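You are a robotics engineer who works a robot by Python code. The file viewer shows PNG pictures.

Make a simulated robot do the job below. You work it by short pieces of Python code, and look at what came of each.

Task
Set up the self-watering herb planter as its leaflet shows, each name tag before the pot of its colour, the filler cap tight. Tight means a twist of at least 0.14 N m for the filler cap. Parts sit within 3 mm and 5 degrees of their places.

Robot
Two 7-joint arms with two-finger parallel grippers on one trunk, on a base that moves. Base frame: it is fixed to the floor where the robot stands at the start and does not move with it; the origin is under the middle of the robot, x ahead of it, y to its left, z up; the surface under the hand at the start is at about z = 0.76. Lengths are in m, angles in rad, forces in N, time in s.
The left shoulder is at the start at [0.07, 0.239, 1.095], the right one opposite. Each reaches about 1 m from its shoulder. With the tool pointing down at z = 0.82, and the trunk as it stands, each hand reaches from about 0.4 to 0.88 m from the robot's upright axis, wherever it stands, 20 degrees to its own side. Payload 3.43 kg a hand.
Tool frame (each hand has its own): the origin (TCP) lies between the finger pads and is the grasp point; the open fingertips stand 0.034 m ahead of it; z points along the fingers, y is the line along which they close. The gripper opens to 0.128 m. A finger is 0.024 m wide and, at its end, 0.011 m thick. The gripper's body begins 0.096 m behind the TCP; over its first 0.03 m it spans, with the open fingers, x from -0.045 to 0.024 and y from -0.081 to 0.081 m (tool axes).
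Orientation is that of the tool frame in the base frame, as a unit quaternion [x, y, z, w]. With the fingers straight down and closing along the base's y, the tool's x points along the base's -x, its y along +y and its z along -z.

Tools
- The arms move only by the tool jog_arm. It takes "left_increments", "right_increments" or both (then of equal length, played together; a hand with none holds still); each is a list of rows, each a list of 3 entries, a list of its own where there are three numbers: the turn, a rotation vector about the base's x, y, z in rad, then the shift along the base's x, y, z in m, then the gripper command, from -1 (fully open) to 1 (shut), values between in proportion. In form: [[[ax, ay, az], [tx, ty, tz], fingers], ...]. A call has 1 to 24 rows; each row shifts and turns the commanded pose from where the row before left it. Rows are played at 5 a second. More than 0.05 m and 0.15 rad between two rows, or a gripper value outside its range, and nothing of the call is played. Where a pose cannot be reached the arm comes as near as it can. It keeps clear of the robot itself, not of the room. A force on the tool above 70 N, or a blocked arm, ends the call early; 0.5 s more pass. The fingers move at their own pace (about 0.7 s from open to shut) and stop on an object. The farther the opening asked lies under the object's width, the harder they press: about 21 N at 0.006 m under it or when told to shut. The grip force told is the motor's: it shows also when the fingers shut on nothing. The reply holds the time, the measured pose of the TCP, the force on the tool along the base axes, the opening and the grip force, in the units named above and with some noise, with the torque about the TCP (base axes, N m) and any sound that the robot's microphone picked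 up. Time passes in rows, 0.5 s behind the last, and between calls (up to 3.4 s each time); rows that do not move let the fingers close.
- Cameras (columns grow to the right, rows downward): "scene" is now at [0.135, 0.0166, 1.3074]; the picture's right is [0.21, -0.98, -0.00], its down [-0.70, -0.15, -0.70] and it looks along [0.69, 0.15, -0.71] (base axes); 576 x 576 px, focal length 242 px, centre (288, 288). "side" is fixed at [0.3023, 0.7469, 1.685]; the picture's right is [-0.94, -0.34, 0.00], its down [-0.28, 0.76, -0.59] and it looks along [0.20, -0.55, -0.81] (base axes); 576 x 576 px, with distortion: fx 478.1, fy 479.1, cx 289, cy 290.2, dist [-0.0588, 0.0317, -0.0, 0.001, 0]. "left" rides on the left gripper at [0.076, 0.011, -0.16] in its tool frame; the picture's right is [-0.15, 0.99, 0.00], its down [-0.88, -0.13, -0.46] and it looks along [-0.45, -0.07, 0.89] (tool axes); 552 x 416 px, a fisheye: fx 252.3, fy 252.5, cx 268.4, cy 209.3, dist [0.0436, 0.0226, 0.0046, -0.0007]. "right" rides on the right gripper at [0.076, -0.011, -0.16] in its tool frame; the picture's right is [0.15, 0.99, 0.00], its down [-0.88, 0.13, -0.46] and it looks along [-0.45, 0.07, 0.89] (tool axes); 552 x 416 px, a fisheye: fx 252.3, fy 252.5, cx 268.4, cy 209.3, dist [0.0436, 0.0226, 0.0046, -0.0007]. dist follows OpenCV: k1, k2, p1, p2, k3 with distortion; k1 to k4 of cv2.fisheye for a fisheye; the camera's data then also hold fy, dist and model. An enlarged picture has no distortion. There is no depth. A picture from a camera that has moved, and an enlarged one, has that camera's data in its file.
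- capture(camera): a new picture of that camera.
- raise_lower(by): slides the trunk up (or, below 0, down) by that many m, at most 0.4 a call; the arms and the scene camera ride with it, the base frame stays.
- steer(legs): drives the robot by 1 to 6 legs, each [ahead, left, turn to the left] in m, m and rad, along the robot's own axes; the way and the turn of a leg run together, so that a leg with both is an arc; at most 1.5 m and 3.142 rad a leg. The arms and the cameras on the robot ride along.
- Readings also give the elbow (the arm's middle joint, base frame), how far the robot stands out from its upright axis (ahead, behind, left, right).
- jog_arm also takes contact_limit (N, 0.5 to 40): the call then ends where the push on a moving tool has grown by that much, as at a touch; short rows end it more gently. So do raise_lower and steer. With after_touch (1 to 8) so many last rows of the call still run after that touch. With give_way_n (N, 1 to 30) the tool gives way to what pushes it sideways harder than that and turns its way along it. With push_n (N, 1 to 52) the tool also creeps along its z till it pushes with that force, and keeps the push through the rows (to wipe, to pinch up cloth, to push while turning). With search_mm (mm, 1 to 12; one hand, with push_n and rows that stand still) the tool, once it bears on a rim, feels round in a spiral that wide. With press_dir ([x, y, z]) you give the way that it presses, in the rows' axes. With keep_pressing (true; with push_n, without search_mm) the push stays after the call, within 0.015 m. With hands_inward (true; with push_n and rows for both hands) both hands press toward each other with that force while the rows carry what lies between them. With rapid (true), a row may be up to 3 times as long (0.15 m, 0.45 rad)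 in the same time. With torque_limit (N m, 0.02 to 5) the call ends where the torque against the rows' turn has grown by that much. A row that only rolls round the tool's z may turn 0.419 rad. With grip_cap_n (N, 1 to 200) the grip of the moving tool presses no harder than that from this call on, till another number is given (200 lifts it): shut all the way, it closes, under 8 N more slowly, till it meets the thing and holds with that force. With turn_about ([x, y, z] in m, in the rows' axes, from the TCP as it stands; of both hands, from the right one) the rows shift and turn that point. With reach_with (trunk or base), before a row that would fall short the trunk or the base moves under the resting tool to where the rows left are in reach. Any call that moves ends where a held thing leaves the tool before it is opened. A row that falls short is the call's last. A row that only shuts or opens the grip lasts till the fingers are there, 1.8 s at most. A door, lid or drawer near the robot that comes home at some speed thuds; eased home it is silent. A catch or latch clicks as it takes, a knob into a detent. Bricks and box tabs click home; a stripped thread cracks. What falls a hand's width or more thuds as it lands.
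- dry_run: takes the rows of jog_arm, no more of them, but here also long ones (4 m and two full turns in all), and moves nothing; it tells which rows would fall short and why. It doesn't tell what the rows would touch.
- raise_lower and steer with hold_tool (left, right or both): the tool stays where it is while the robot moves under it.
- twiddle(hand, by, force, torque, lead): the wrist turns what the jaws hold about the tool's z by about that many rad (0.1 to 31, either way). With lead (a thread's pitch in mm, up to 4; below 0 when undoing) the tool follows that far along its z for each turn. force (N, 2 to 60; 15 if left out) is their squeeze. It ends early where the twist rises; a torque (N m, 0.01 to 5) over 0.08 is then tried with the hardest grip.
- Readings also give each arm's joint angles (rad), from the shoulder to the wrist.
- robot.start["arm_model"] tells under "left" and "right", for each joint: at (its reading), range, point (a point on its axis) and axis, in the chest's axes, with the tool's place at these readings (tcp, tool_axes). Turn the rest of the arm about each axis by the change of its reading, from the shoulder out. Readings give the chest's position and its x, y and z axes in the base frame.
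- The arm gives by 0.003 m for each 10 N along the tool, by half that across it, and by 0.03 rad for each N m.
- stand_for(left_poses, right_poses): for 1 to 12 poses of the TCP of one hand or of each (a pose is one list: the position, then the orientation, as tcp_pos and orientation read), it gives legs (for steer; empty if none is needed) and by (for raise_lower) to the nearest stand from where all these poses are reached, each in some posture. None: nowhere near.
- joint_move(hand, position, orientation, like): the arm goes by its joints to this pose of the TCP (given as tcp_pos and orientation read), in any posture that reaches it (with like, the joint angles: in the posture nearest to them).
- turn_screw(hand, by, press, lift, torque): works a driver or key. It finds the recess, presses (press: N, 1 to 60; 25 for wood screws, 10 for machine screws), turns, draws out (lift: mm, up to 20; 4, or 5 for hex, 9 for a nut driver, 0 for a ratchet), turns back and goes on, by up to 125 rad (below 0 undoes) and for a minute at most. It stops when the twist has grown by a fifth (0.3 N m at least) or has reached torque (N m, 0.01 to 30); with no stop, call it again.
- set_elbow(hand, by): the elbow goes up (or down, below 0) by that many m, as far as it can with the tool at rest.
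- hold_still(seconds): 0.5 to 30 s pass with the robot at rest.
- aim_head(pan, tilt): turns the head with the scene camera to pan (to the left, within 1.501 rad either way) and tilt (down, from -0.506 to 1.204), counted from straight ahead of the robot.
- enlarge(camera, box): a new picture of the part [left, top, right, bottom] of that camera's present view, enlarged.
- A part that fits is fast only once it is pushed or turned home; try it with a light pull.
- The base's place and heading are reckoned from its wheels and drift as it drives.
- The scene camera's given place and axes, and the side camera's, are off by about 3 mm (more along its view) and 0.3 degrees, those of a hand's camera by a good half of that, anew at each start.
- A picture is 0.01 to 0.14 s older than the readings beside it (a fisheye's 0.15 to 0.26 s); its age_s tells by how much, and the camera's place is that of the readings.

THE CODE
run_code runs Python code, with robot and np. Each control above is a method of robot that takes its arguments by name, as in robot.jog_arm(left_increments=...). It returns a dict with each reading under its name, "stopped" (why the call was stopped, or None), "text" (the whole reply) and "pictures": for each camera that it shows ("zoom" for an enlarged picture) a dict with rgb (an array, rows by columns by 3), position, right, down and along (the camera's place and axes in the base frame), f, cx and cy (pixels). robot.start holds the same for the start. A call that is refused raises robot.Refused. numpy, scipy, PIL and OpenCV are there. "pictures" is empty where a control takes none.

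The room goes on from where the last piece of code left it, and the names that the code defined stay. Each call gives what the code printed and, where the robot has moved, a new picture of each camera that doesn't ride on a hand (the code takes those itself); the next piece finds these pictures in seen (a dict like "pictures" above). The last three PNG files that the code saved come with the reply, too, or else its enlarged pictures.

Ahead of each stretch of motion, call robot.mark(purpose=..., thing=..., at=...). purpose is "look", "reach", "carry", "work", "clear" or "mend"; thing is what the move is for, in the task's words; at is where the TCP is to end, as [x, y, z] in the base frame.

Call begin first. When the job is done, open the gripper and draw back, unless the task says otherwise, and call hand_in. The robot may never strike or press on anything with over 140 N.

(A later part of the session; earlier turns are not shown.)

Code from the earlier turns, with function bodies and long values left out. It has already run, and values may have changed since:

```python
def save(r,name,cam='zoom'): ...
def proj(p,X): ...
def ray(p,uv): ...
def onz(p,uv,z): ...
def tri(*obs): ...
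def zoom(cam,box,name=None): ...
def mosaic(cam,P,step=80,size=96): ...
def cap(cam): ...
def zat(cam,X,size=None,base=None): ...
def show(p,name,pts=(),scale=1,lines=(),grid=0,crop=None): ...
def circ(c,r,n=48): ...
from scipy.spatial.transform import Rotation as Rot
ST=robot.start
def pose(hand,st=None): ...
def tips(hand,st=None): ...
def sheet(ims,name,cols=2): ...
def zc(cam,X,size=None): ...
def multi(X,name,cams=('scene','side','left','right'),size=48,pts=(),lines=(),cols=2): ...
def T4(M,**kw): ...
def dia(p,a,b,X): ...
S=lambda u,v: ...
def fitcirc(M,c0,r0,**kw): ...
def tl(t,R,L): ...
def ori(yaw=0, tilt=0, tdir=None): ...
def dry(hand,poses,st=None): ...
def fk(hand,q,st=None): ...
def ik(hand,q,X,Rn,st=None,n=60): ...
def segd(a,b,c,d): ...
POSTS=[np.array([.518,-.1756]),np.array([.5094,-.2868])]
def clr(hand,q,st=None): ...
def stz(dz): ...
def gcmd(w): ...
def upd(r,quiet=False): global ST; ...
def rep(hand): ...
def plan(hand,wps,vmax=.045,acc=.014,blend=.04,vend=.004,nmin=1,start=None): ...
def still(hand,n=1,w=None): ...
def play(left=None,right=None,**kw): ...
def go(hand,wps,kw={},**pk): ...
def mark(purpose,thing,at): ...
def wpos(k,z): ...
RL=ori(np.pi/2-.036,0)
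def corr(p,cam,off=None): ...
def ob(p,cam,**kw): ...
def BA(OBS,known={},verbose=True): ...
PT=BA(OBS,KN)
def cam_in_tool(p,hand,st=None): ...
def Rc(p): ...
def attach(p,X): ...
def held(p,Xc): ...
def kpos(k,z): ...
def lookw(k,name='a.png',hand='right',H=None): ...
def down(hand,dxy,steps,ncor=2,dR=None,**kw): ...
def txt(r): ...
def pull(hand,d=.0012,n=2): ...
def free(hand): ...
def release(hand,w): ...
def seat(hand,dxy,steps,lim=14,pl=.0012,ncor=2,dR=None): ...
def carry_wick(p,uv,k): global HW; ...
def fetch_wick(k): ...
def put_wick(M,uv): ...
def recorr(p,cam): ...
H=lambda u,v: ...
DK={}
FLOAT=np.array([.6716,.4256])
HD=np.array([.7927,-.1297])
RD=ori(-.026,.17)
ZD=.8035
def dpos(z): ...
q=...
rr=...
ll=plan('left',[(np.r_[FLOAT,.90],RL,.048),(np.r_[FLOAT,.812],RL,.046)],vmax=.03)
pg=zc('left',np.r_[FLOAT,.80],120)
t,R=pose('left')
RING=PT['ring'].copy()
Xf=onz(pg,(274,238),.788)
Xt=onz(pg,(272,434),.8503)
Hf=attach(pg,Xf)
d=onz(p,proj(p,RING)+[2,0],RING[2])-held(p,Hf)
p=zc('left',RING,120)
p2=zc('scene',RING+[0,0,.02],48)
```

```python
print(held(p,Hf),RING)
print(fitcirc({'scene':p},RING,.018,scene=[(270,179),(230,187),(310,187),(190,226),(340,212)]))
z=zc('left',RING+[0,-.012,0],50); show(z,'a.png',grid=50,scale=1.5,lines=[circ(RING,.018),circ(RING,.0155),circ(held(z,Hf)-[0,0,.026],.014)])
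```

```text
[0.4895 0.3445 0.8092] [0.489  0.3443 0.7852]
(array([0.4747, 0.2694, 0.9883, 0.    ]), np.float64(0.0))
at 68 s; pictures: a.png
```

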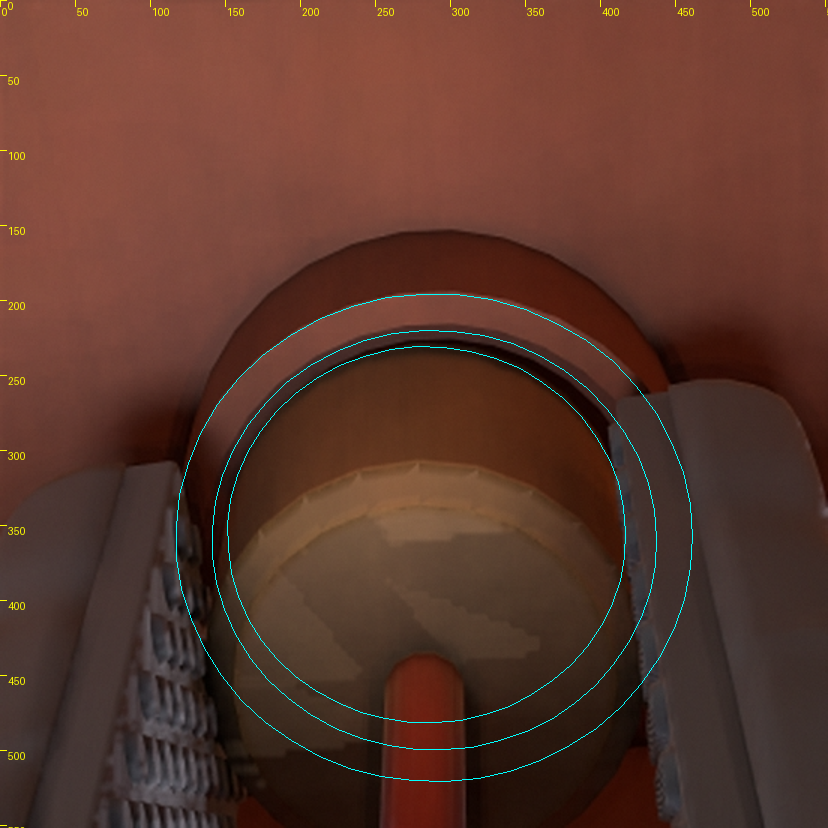

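```python
r=seat('left',(-.0005,-.0005),[.001]+[.003]*3+[.002]*5,lim=5,ncor=1)
p=zc('left',RING,120); p2=zc('scene',RING+[0,0,.02],48); print(held(p,Hf))
sheet([show(p,None,grid=50,lines=[circ(RING,.018)],pts=[RING]),show(p2,None,grid=50,lines=[circ(RING,.018)])],'a.png',2)
```

```text
STOPPED: stopped in row 8 (left hand): the force on the tool changed by as much as was asked; the commanded pose now lies on the row's line, as far along as the tool got
left tcp [0.4883 0.3418 0.8231] yaw 1.540 z [ 0.      0.0028 -1.    ] F [-0.9, 1.9, -0.4] T [0.03, 0.03, 0.01] w 0.0268 ff 16.1 elb [0.2791, 0.5968, 1.1449]
stopped in row 8 (left hand): the force on the tool changed by as much as was asked; the commanded pose now lies on the row's line, as far along as the tool got
[0.4884 0.3435 0.797 ]
at 70 s; pictures: scene, side, a.png
```

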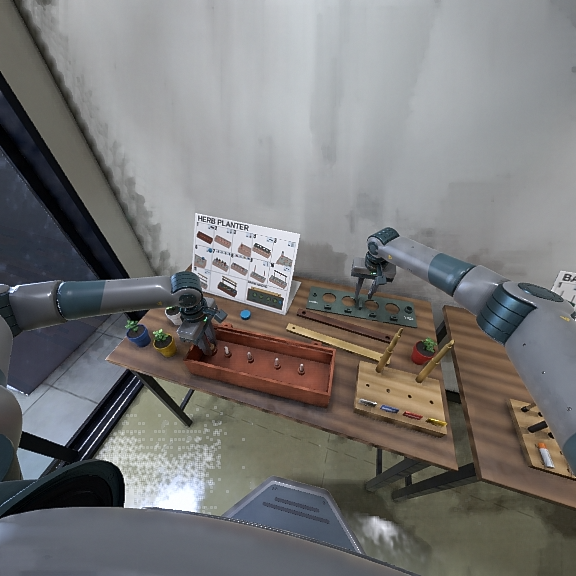

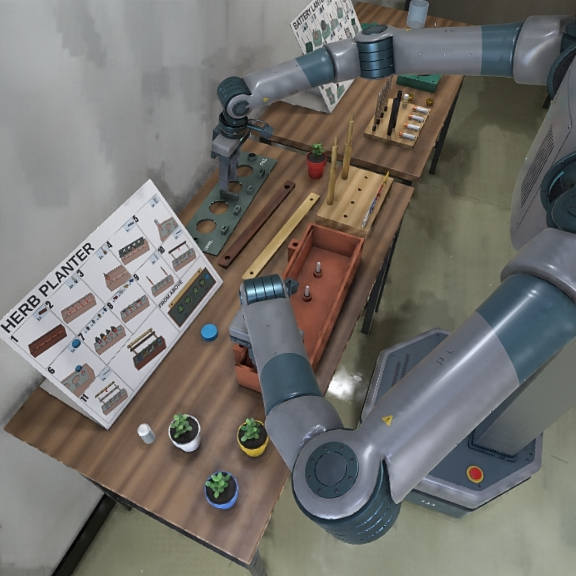

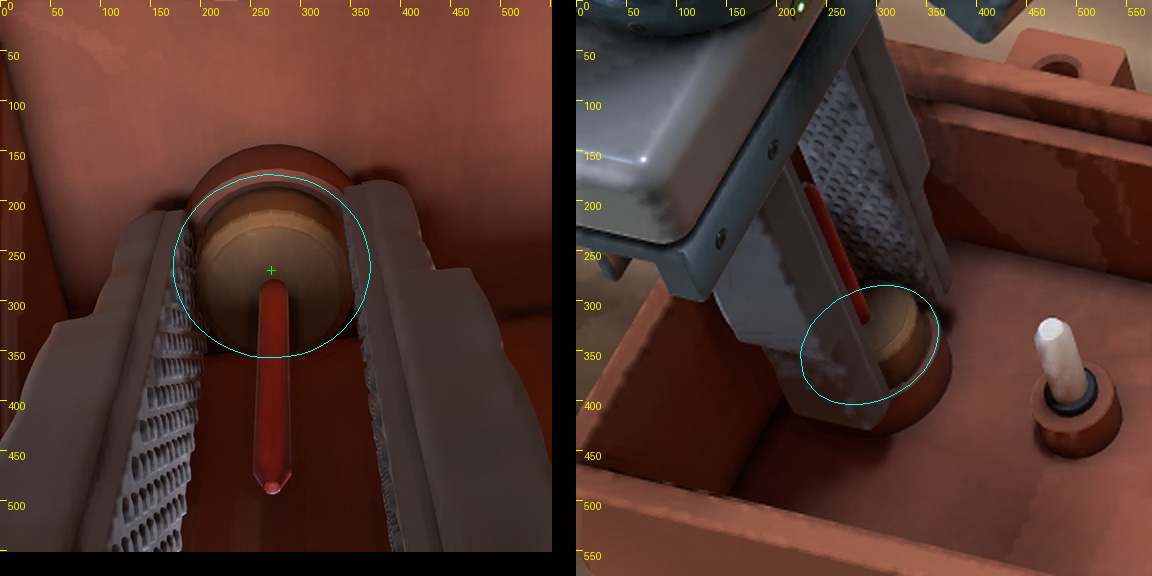

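```python
def deckpts(c,yaw,z):
    Rz=Rot.from_rotvec([0,0,yaw]).as_matrix()
    f=lambda x,y,dz=0:np.r_[c,z]+Rz@[x,y,dz]
    L=[[f(-.0605,-.201),f(-.0605,.201),f(.0605,.201),f(.0605,-.201),f(-.0605,-.201)],[f(-.03,-.0045,.022),f(-.03,.0045,.022),f(.03,.0045,.022),f(.03,-.0045,.022),f(-.03,-.0045,.022)]]
    L+=[circ(f(.0125,y),.0271) for y in(-.12,-.044,.044,.12)]+[circ(f(.0125,.178,.009),.0054),circ(f(.0125,-.177,.0145),.0115)]
    return L
DL=deckpts([.793,-.1303],-.026,.765)
a=zc('right',np.r_[HD,.78],140); b=zc('right',DK['boss'],120); c=zc('right',DK['neck'],120)
sheet([show(q,None,grid=50,lines=DL+tips('right')) for q in(a,b,c)],'a.png',3)
```

```text
at 70 s; pictures: a.png
```

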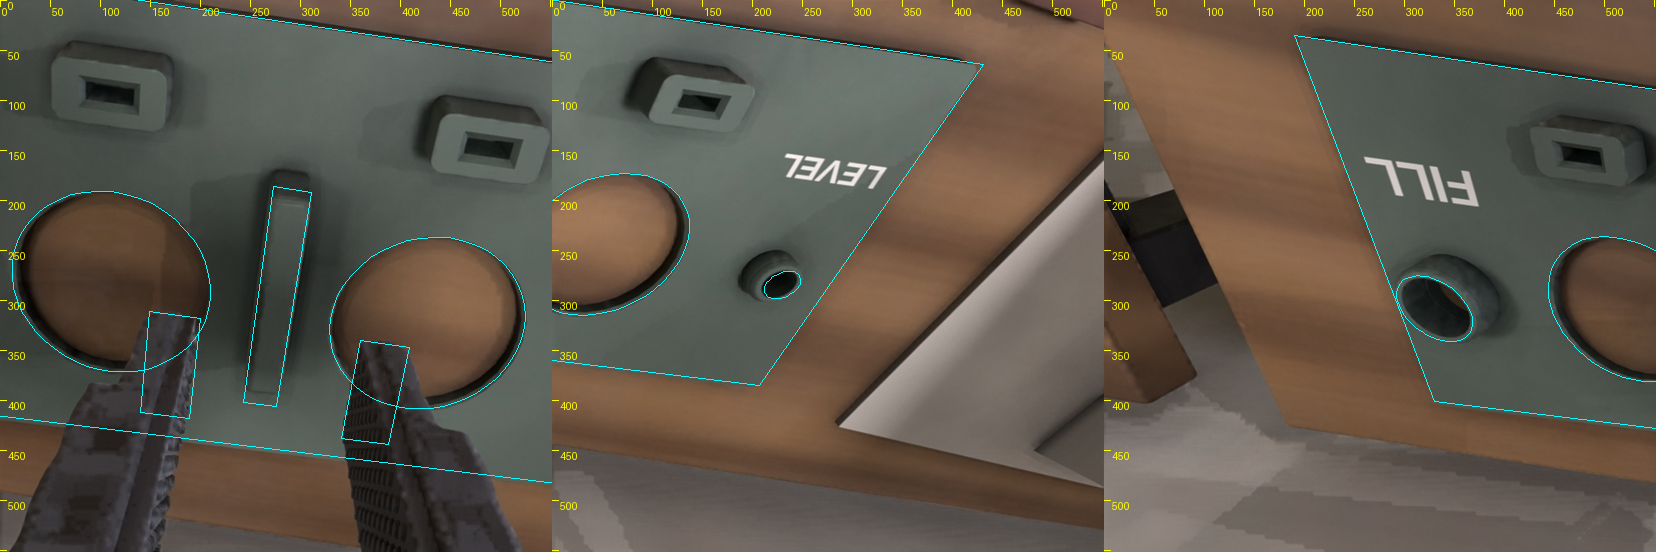

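```python
TUBE=np.array([.6663,.5416])
mark('clear','float',pose('left')[0]+[0,0,.08]); release('left',.04)
t,R=pose('left'); mark('reach','deck',dpos(ZD))
ll=plan('left',[(np.r_[t[:2],.935],None,.044),(np.r_[TUBE,.935],RL,None),(np.r_[TUBE,.86],RL,None)],blend=[.03,.04])
rr=plan('right',[(dpos(ZD)+[0,-.0003,0],RD,.026)],vmax=.015)
rr=still('right',len(ll)-len(rr))+rr
play(left=ll,right=rr); play(right=still('right',1,0)); rep('left'); rep('right')
a=zc('right',np.r_[HD,.78],140); b=zc('right',DK['boss'],120); c=zc('right',DK['neck'],120); e=zc('scene',RING+[0,0,.03],48); f=zc('side',RING+[0,0,.03],48); g=zc('left',np.r_[TUBE,.8],100)
sheet([show(q,None,grid=50,lines=DL+[circ(RING,.018)],pts=[np.r_[RING[:2],.859],np.r_[TUBE,.8085]]) for q in(a,b,c,e,f,g)],'a.png',3)
```

```text
left tcp [0.6675 0.5429 0.8575] yaw 1.534 z [ 0.  0. -1.] F [0.6, 0.5, -0.1] T [0.01, -0.01, -0.03] w 0.0447 ff 0.1 elb [0.3302, 0.5678, 1.1651]
right tcp [ 0.7879 -0.1305  0.8026] yaw -0.022 z [ 0.1654 -0.0078 -0.9862] F [-1.4, 0.3, 0.0] T [0.03, -0.03, 0.01] w 0.0096 ff 21.1 elb [0.473, -0.3119, 1.1186]
at 74 s; pictures: scene, side, a.png
```

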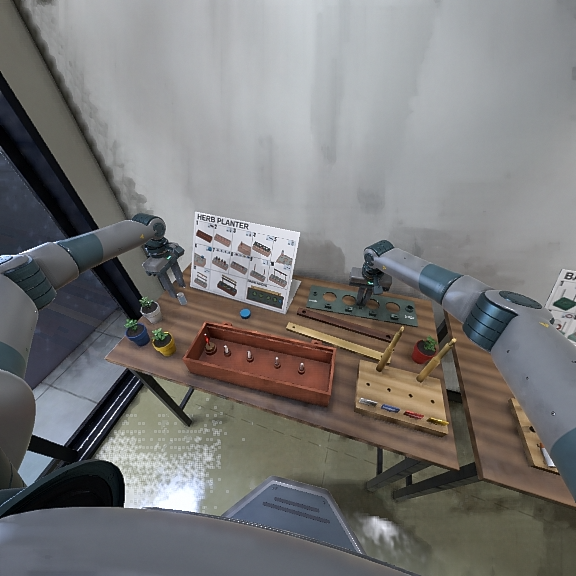

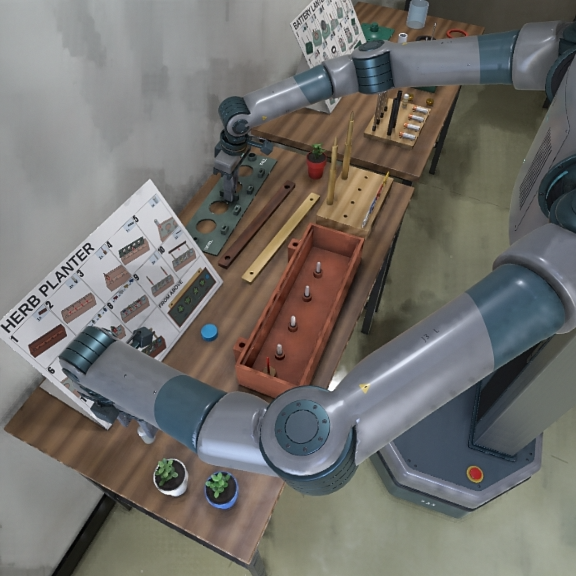

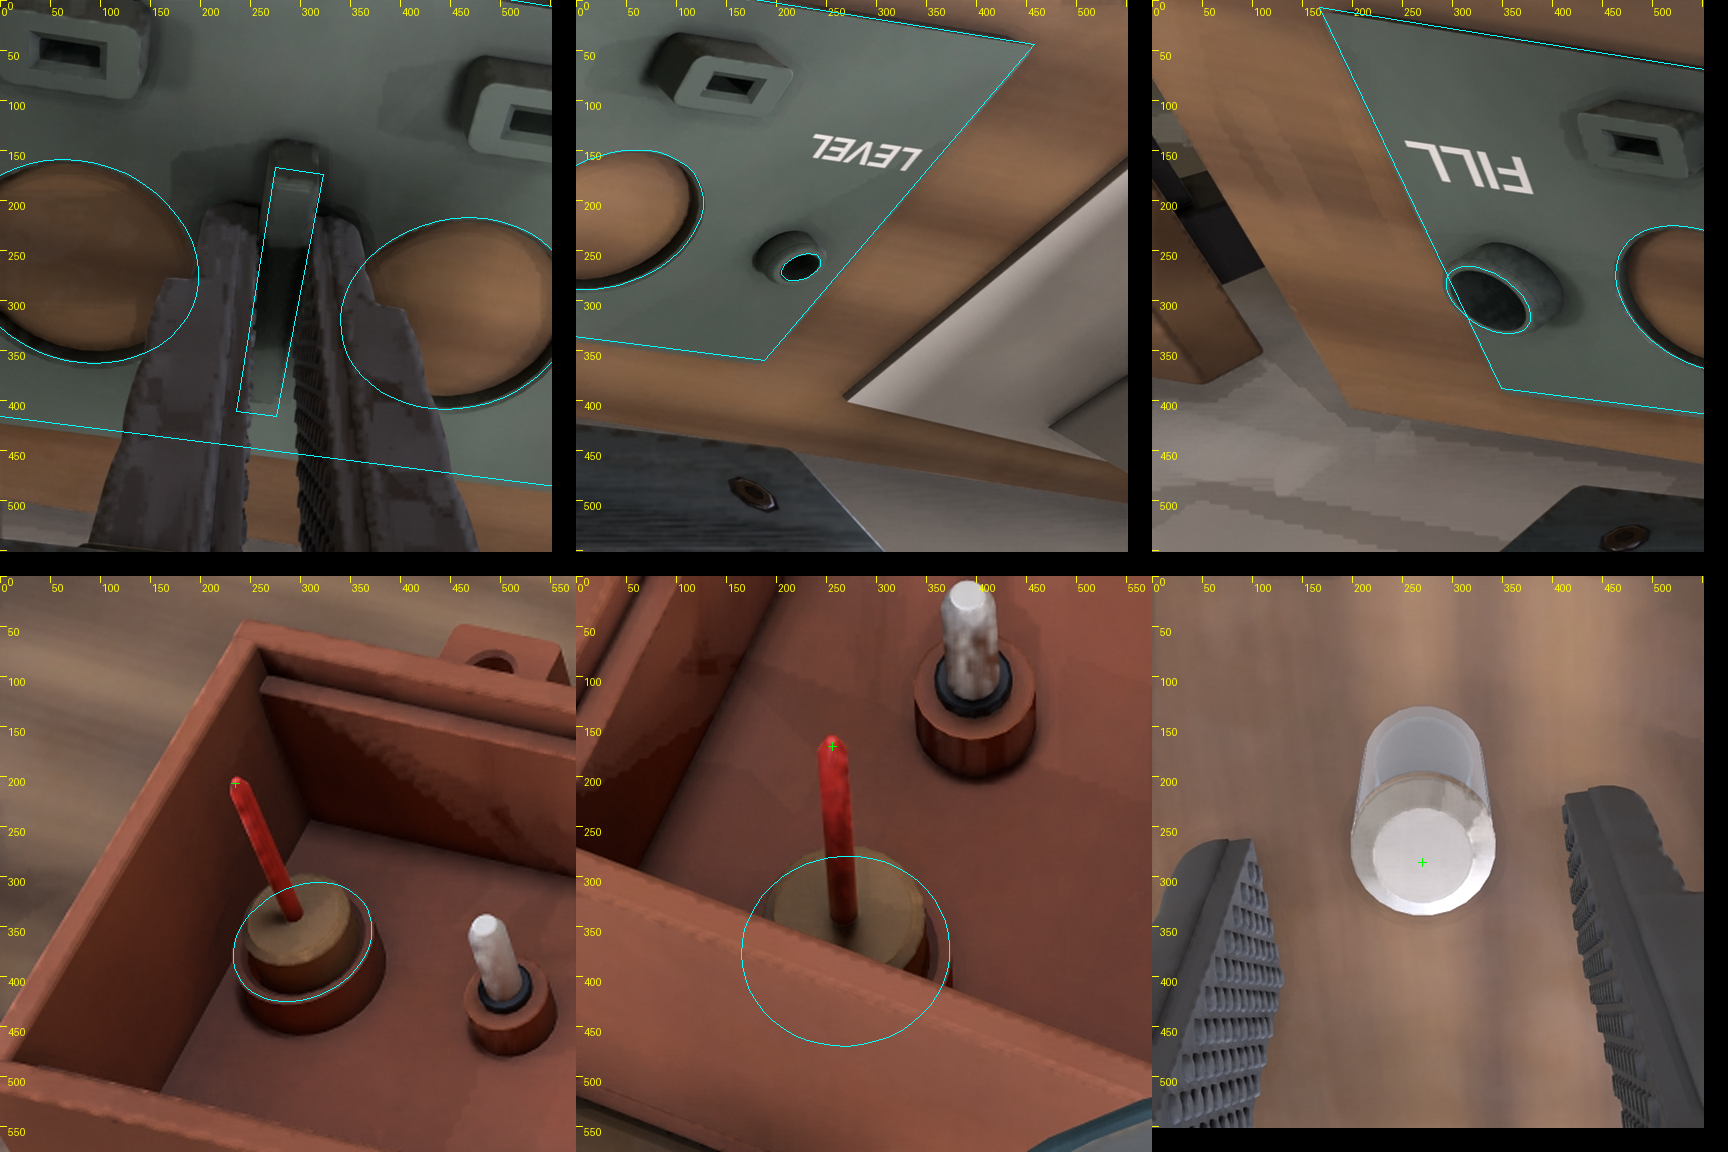

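```python
print(ST.get('heard'))
pp=np.array([r_[1] for r_ in ll]).cumsum(0)+t; print(pp)
Mo=multi(np.array([.55,.57,.82]),'a.png',cams=('scene','side','left'),size={'scene':80,'side':140,'left':300})
```

```text
snap
[[0.4884 0.3422 0.8352]
 [0.4884 0.3422 0.8609]
 [0.4884 0.3422 0.8996]
 [0.5015 0.3569 0.9339]
 [0.5305 0.3894 0.935 ]
 [0.5596 0.422  0.935 ]
 [0.5887 0.4547 0.935 ]
 [0.6178 0.4873 0.935 ]
 [0.6466 0.5195 0.9342]
 [0.6645 0.5396 0.913 ]
 [0.6663 0.5416 0.8863]
 [0.6663 0.5416 0.8685]
 [0.6663 0.5416 0.86  ]]
at 74 s; pictures: a.png
```

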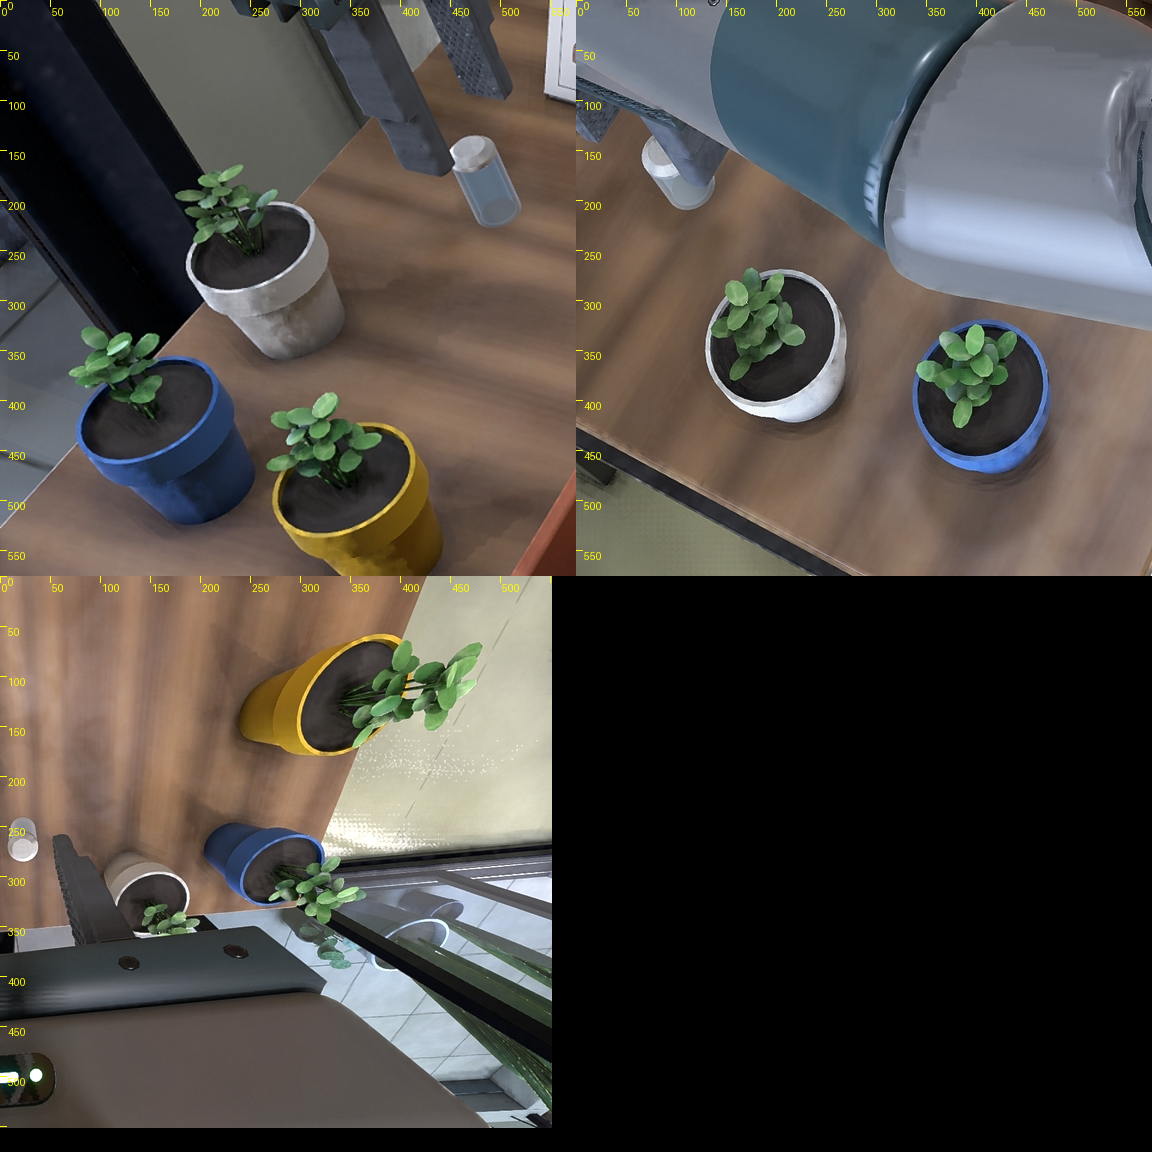

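```python
print('white',fitcirc(Mo,[.57,.6,.822],.029,scene=[(186,262),(225,292),(315,225),(283,201),(290,268)],side=[(705,345),(768,408),(840,330),(790,269)],left=[(117,895),(143,872),(189,898)]))
print('blue',fitcirc(Mo,[.48,.59,.822],.029,scene=[(76,430),(115,464),(219,385),(180,356)],side=[(913,392),(978,460),(1048,388),(988,320)],left=[(240,880),(265,905),(324,848),(300,833)]))
for n,c in(('blue',(.48,.59)),('yellow',(.4647,.4832))):
    pass
L=[circ([.48,.59,z],.02) for z in(.86,.88,.90)]+[circ([.4647,.4832,z],.02) for z in(.86,.88,.90)]
sheet([show(Mo['scene'],None,lines=L),show(Mo['left'],None,lines=L)],'a.png')
```

```text
white (array([0.5753, 0.6015, 0.821 , 0.0293]), np.float64(0.0026))
blue (array([0.4804, 0.5894, 0.8208, 0.029 ]), np.float64(0.0012))
at 74 s; pictures: a.png
```

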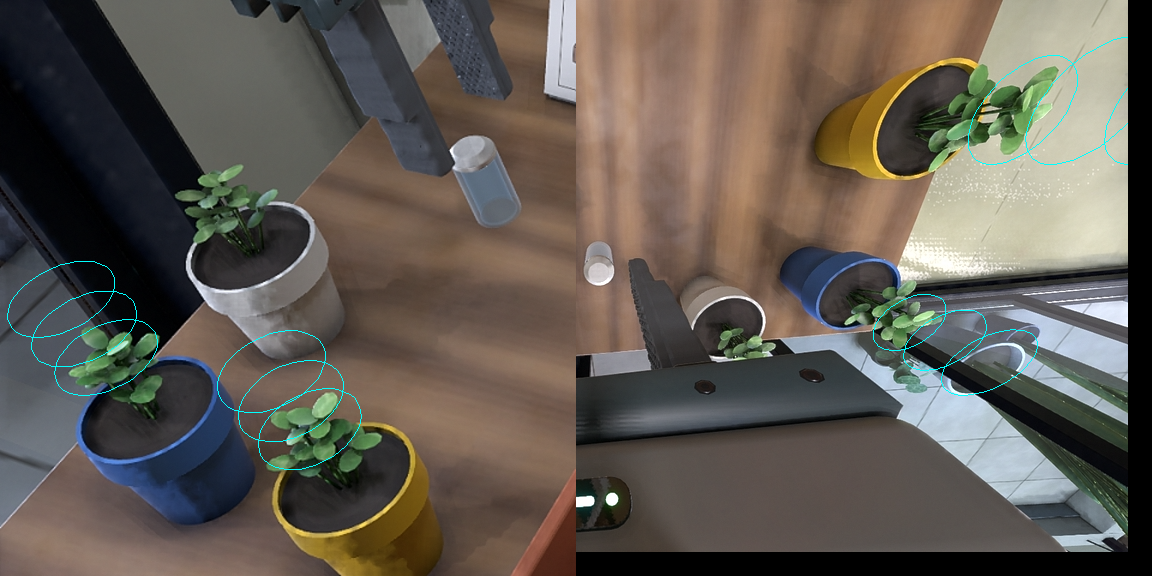

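```python
POT={'white':np.array([.5753,.6015]),'blue':np.array([.4804,.5894]),'yellow':np.array([.4647,.4832]),'red':np.array([.6005,-.3112])}
TC=np.array([.4712,.1672]); TY=-.036
pD=zc('right',np.r_[HD,.78],140)
DLc=[np.array([attach(pD,X) for X in L]) for L in DL]
t,R=pose('right'); offD=t[:2]-[.793,-.1303]; RT=Rot.from_rotvec([0,0,TY+.026]).as_matrix()@R
tg=TC+offD
wps=[(np.r_[t[:2]-[.01,0],.935],None,None),([.655,-.075,.938],None,None),([.60,.10,.938],RT,None),(np.r_[tg,.935],None,None),(np.r_[tg,.912],None,None)]
rows=plan('right',wps,blend=[.05,.08,.08,.015],vmax=.036,acc=.01)
pp=np.array([r_[1] for r_ in rows]).cumsum(0)+t
for X in pp:
    dpost=min(np.hypot(max(abs(P_[0]-X[0]-.005)-.065,0),max(abs(P_[1]-X[1])-.203,0)) for P_ in POSTS)
    lx=.70+(X[2]-.043-.746)*.5; dleaf=max(lx-(X[0]+.072),.12-(X[1]+.203))
    print(X,round(dpost,3),round(dleaf,3))
```

```text
[ 0.7871 -0.1305  0.8132] 0.209 0.047
[ 0.7856 -0.1305  0.8334] 0.208 0.047
[ 0.7833 -0.1305  0.863 ] 0.205 0.047
[ 0.7798 -0.1301  0.898 ] 0.202 0.047
[ 0.7627 -0.1233  0.927 ] 0.185 0.04
[ 0.7321 -0.1098  0.9361] 0.154 0.027
[ 0.7004 -0.0945  0.9369] 0.122 0.011
[ 0.6724 -0.0733  0.9375] 0.094 0.03
[ 0.6505 -0.0458  0.9379] 0.073 0.052
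[ 0.6358 -0.0139  0.938 ] 0.058 0.067
[0.6253 0.0196 0.938 ] 0.047 0.077
[0.6131 0.0526 0.938 ] 0.043 0.089
[0.5951 0.0828 0.9377] 0.058 0.107
[0.5711 0.1084 0.9373] 0.081 0.131
[0.5423 0.1286 0.9367] 0.101 0.16
[0.5123 0.1439 0.936 ] 0.116 0.189
[0.4879 0.1561 0.9355] 0.129 0.213
[0.4701 0.165  0.932 ] 0.138 0.229
[0.4661 0.167  0.9193] 0.14 0.227
[0.4661 0.167  0.912 ] 0.14 0.223
at 74 s; pictures: 309_zoom.png
```

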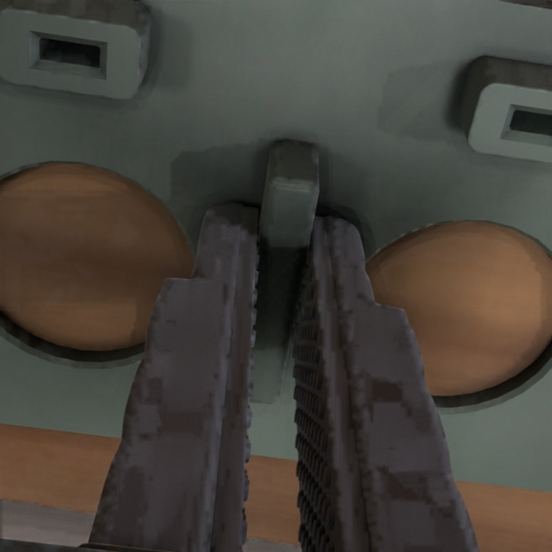

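```python
wps=[(np.r_[t[:2]-[.01,0],.935],None,None),([.64,-.115,.938],None,None),([.615,.105,.938],RT,None),(np.r_[tg,.935],None,None),(np.r_[tg,.912],None,None)]
rows=plan('right',wps,blend=[.05,.08,.08,.015],vmax=.036,acc=.01)
pp=np.array([r_[1] for r_ in rows]).cumsum(0)+t
dp=min(min(np.hypot(max(abs(P_[0]-X[0]-.005)-.065,0),max(abs(P_[1]-X[1])-.203,0)) for P_ in POSTS) for X in pp)
dl=min(max(.70+(X[2]-.043-.746)*.5-(X[0]+.072),.12-(X[1]+.203)) for X in pp); print(dp,dl,len(rows))
assert dp>.04 and dl>.03
mark('carry','deck',np.r_[tg,.875])
r=play(right=rows); rep('right'); txt(r)
def troughpts():
    Rz=Rot.from_rotvec([0,0,TY]).as_matrix(); f=lambda x,y,z:np.r_[TC,z]+Rz@[x,y,0]
    return [[f(-a,-b,.8425),f(-a,b,.8425),f(a,b,.8425),f(a,-b,.8425),f(-a,-b,.8425)] for a,b in((.0697,.2095),)]
def decklook():
    p0=corr(cap('right'),'right'); DLw=[np.array([held(p0,X) for X in L]) for L in DLc]
    print('deck corners',DLw[0][:4],'boss',DLw[6][:-1].mean(0),'centre',DLw[0][:4].mean(0))
    cn=DLw[0]; V=[zc('right',cn[1],130),zc('right',cn[0],130),zc('scene',(cn[1]+cn[2])/2,64),zc('scene',(cn[0]+cn[3])/2,80),zc('side',(cn[1]+cn[2])/2,90),zc('side',(cn[0]+cn[3])/2,80)]
    sheet([show(q,None,grid=50,lines=DLw+troughpts(),pts=[np.r_[RING[:2],.859]]) for q in V],'a.png',3); return V,DLw
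V,DLw=decklook()
```

```text
0.04594847046444078 0.03700682468198847 21
right tcp [0.4656 0.1676 0.9114] yaw -0.036 z [ 0.1674 -0.005  -0.9859] F [-0.7, 0.0, -2.3] T [0.03, -0.01, -0.02] w 0.0096 ff 20.6 elb [0.4754, -0.1666, 1.13]

deck corners [[ 0.4038 -0.0302  0.8738]
 [ 0.42    0.3714  0.8745]
 [ 0.5409  0.3666  0.8743]
 [ 0.5247 -0.0351  0.8737]] boss [0.492  0.3455 0.8833] centre [0.4724 0.1682 0.8741]
at 79 s; pictures: scene, side, a.png
```

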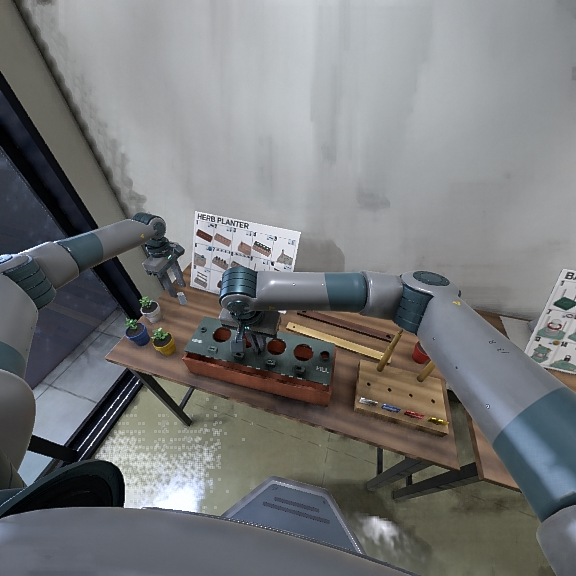

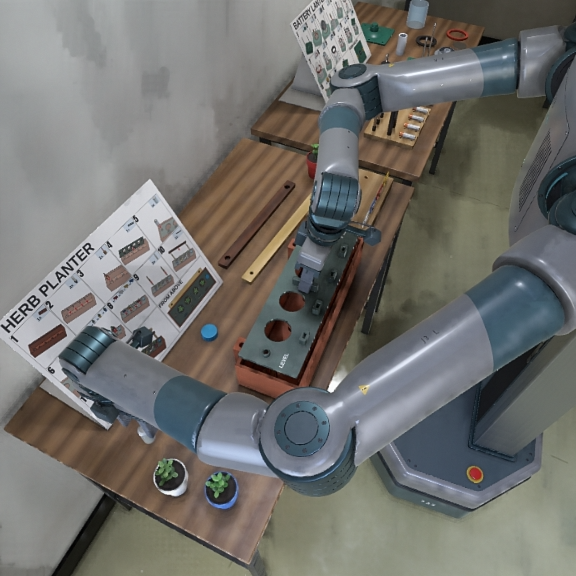

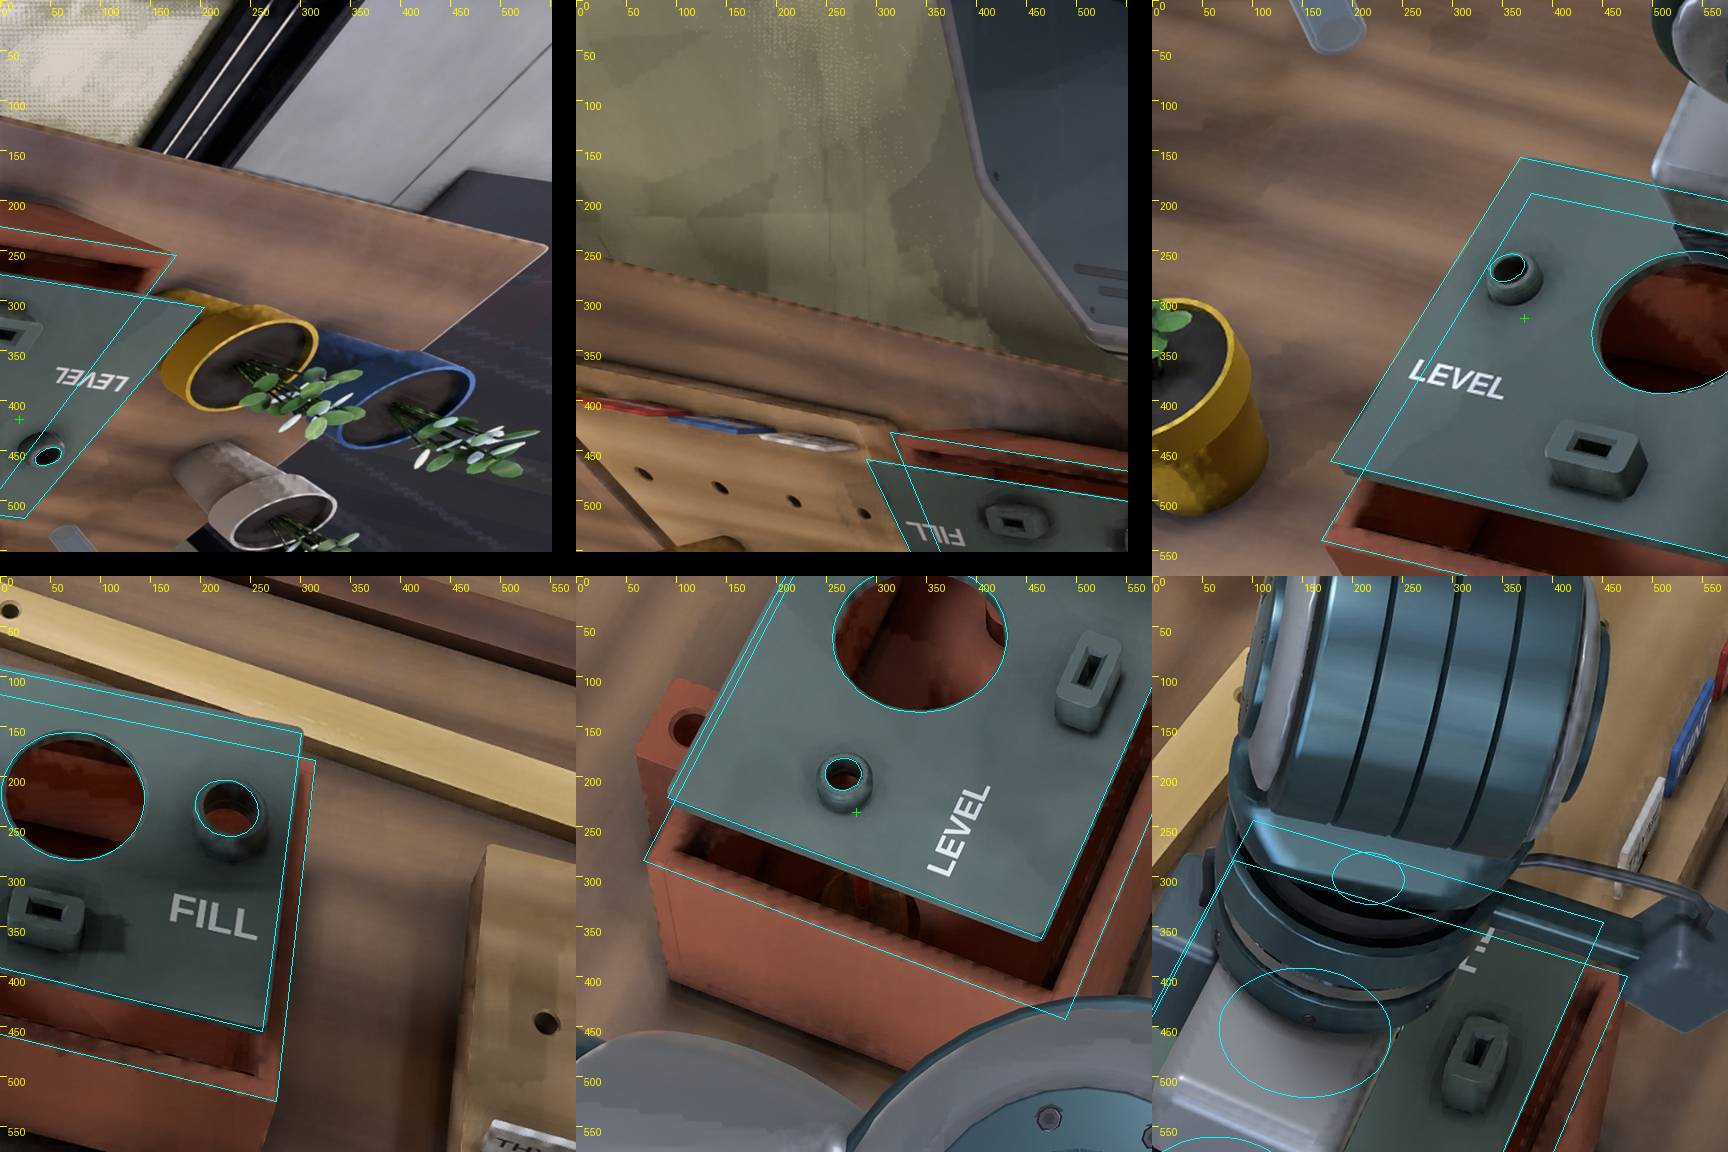

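```python
cs=np.array([onz(V[3],(265,451),.874),onz(V[2],(179,461),.874),onz(V[2],(369,157),.874),onz(V[3],(303,151),.874)]); print(cs,cs.mean(0))
def yawof(cs): 
    d=(cs[1]+cs[2]-cs[0]-cs[3]); return np.arctan2(-d[0],d[1])
print(yawof(cs),yawof(DLw[0]))
print('boss',tri((V[2],(355,268)),(V[4],(843-576,773-576))))
a=zc('scene',DLw[0][0]-[0,0,.015],32); b=zc('scene',DLw[0][1]-[0,0,.015],32); c=zc('scene',DLw[0][3]-[0,0,.015],32); d=zc('side',DLw[0][1]-[0,0,.015],40); e=zc('side',DLw[0][2]-[0,0,.015],40); f=zc('side',DLw[0][0]-[0,0,.015],40)
sheet([show(q,None,grid=50,lines=DLw+troughpts()) for q in(a,b,c,d,e,f)],'a.png',3)
```

```text
[[ 0.4055 -0.0309  0.874 ]
 [ 0.4203  0.3715  0.874 ]
 [ 0.5413  0.3667  0.874 ]
 [ 0.5274 -0.0355  0.874 ]] [0.4736 0.168  0.874 ]
-0.03575779402268833 -0.040103683181862936
boss (array([0.4919, 0.3454, 0.8836]), array([0.0003, 0.0003]))
at 79 s; pictures: a.png
```

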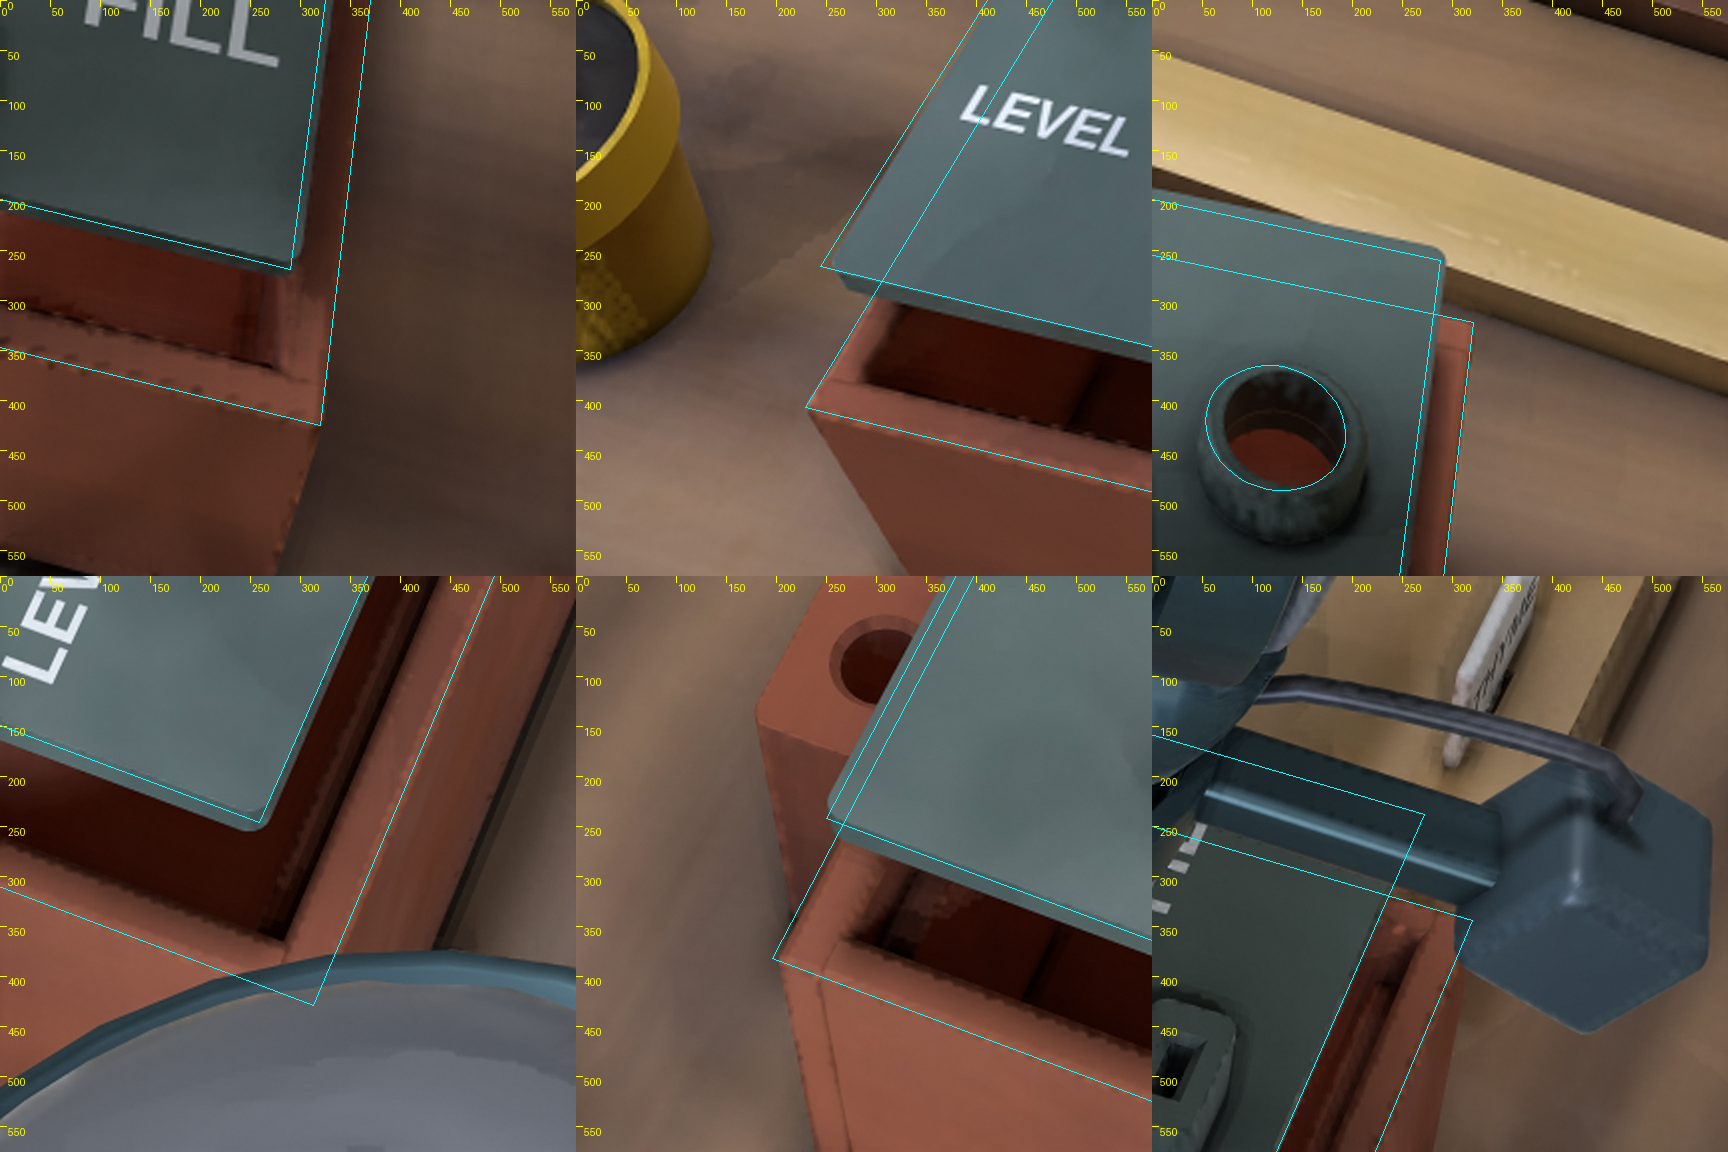

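```python
r=seat('right',(-.0022,-.0009),[.004,.004,.005,.005,.004,.002],lim=4,dR=[0,0,.002])
def deckclose():
    p0=corr(cap('right'),'right'); DLw=[np.array([held(p0,X) for X in L]) for L in DLc]; cn=DLw[0]; print(cn[:4],cn[:4].mean(0),yawof(cn))
    V=[zc('scene',cn[0],32),zc('scene',cn[1],32),zc('scene',cn[3],32),zc('side',cn[1],40),zc('side',cn[2],40),zc('side',cn[0],40)]
    sheet([show(q,None,grid=50) for q in V],'a.png',3)
    V2=[zc('right',cn[0]*.9+cn[1]*.1,80),zc('right',cn[0]*.5+cn[1]*.5,80),zc('right',cn[0]*.1+cn[1]*.9,80),zc('scene',cn[2],32),zc('right',cn[3]*.5+cn[0]*.5,80),zc('right',cn[1]*.5+cn[2]*.5,80)]
    sheet([show(q,None,grid=50,lines=DLw[:1]+troughpts()) for q in V2],'b.png',3); return V,V2,DLw
V,V2,DLw=deckclose()
```

```text
right tcp [0.4647 0.1666 0.8901] yaw -0.036 z [ 0.1693 -0.007  -0.9855] F [0.2, 0.2, -2.7] T [0.0, -0.01, 0.01] w 0.0096 ff 20.8 elb [0.4712, -0.1686, 1.116]

[[ 0.4009 -0.0322  0.8503]
 [ 0.4175  0.3694  0.8511]
 [ 0.5384  0.3644  0.8511]
 [ 0.5218 -0.0372  0.8503]] [0.4696 0.1661 0.8507] -0.04136752791259979
at 80 s; pictures: scene, side, a.png, b.png
```

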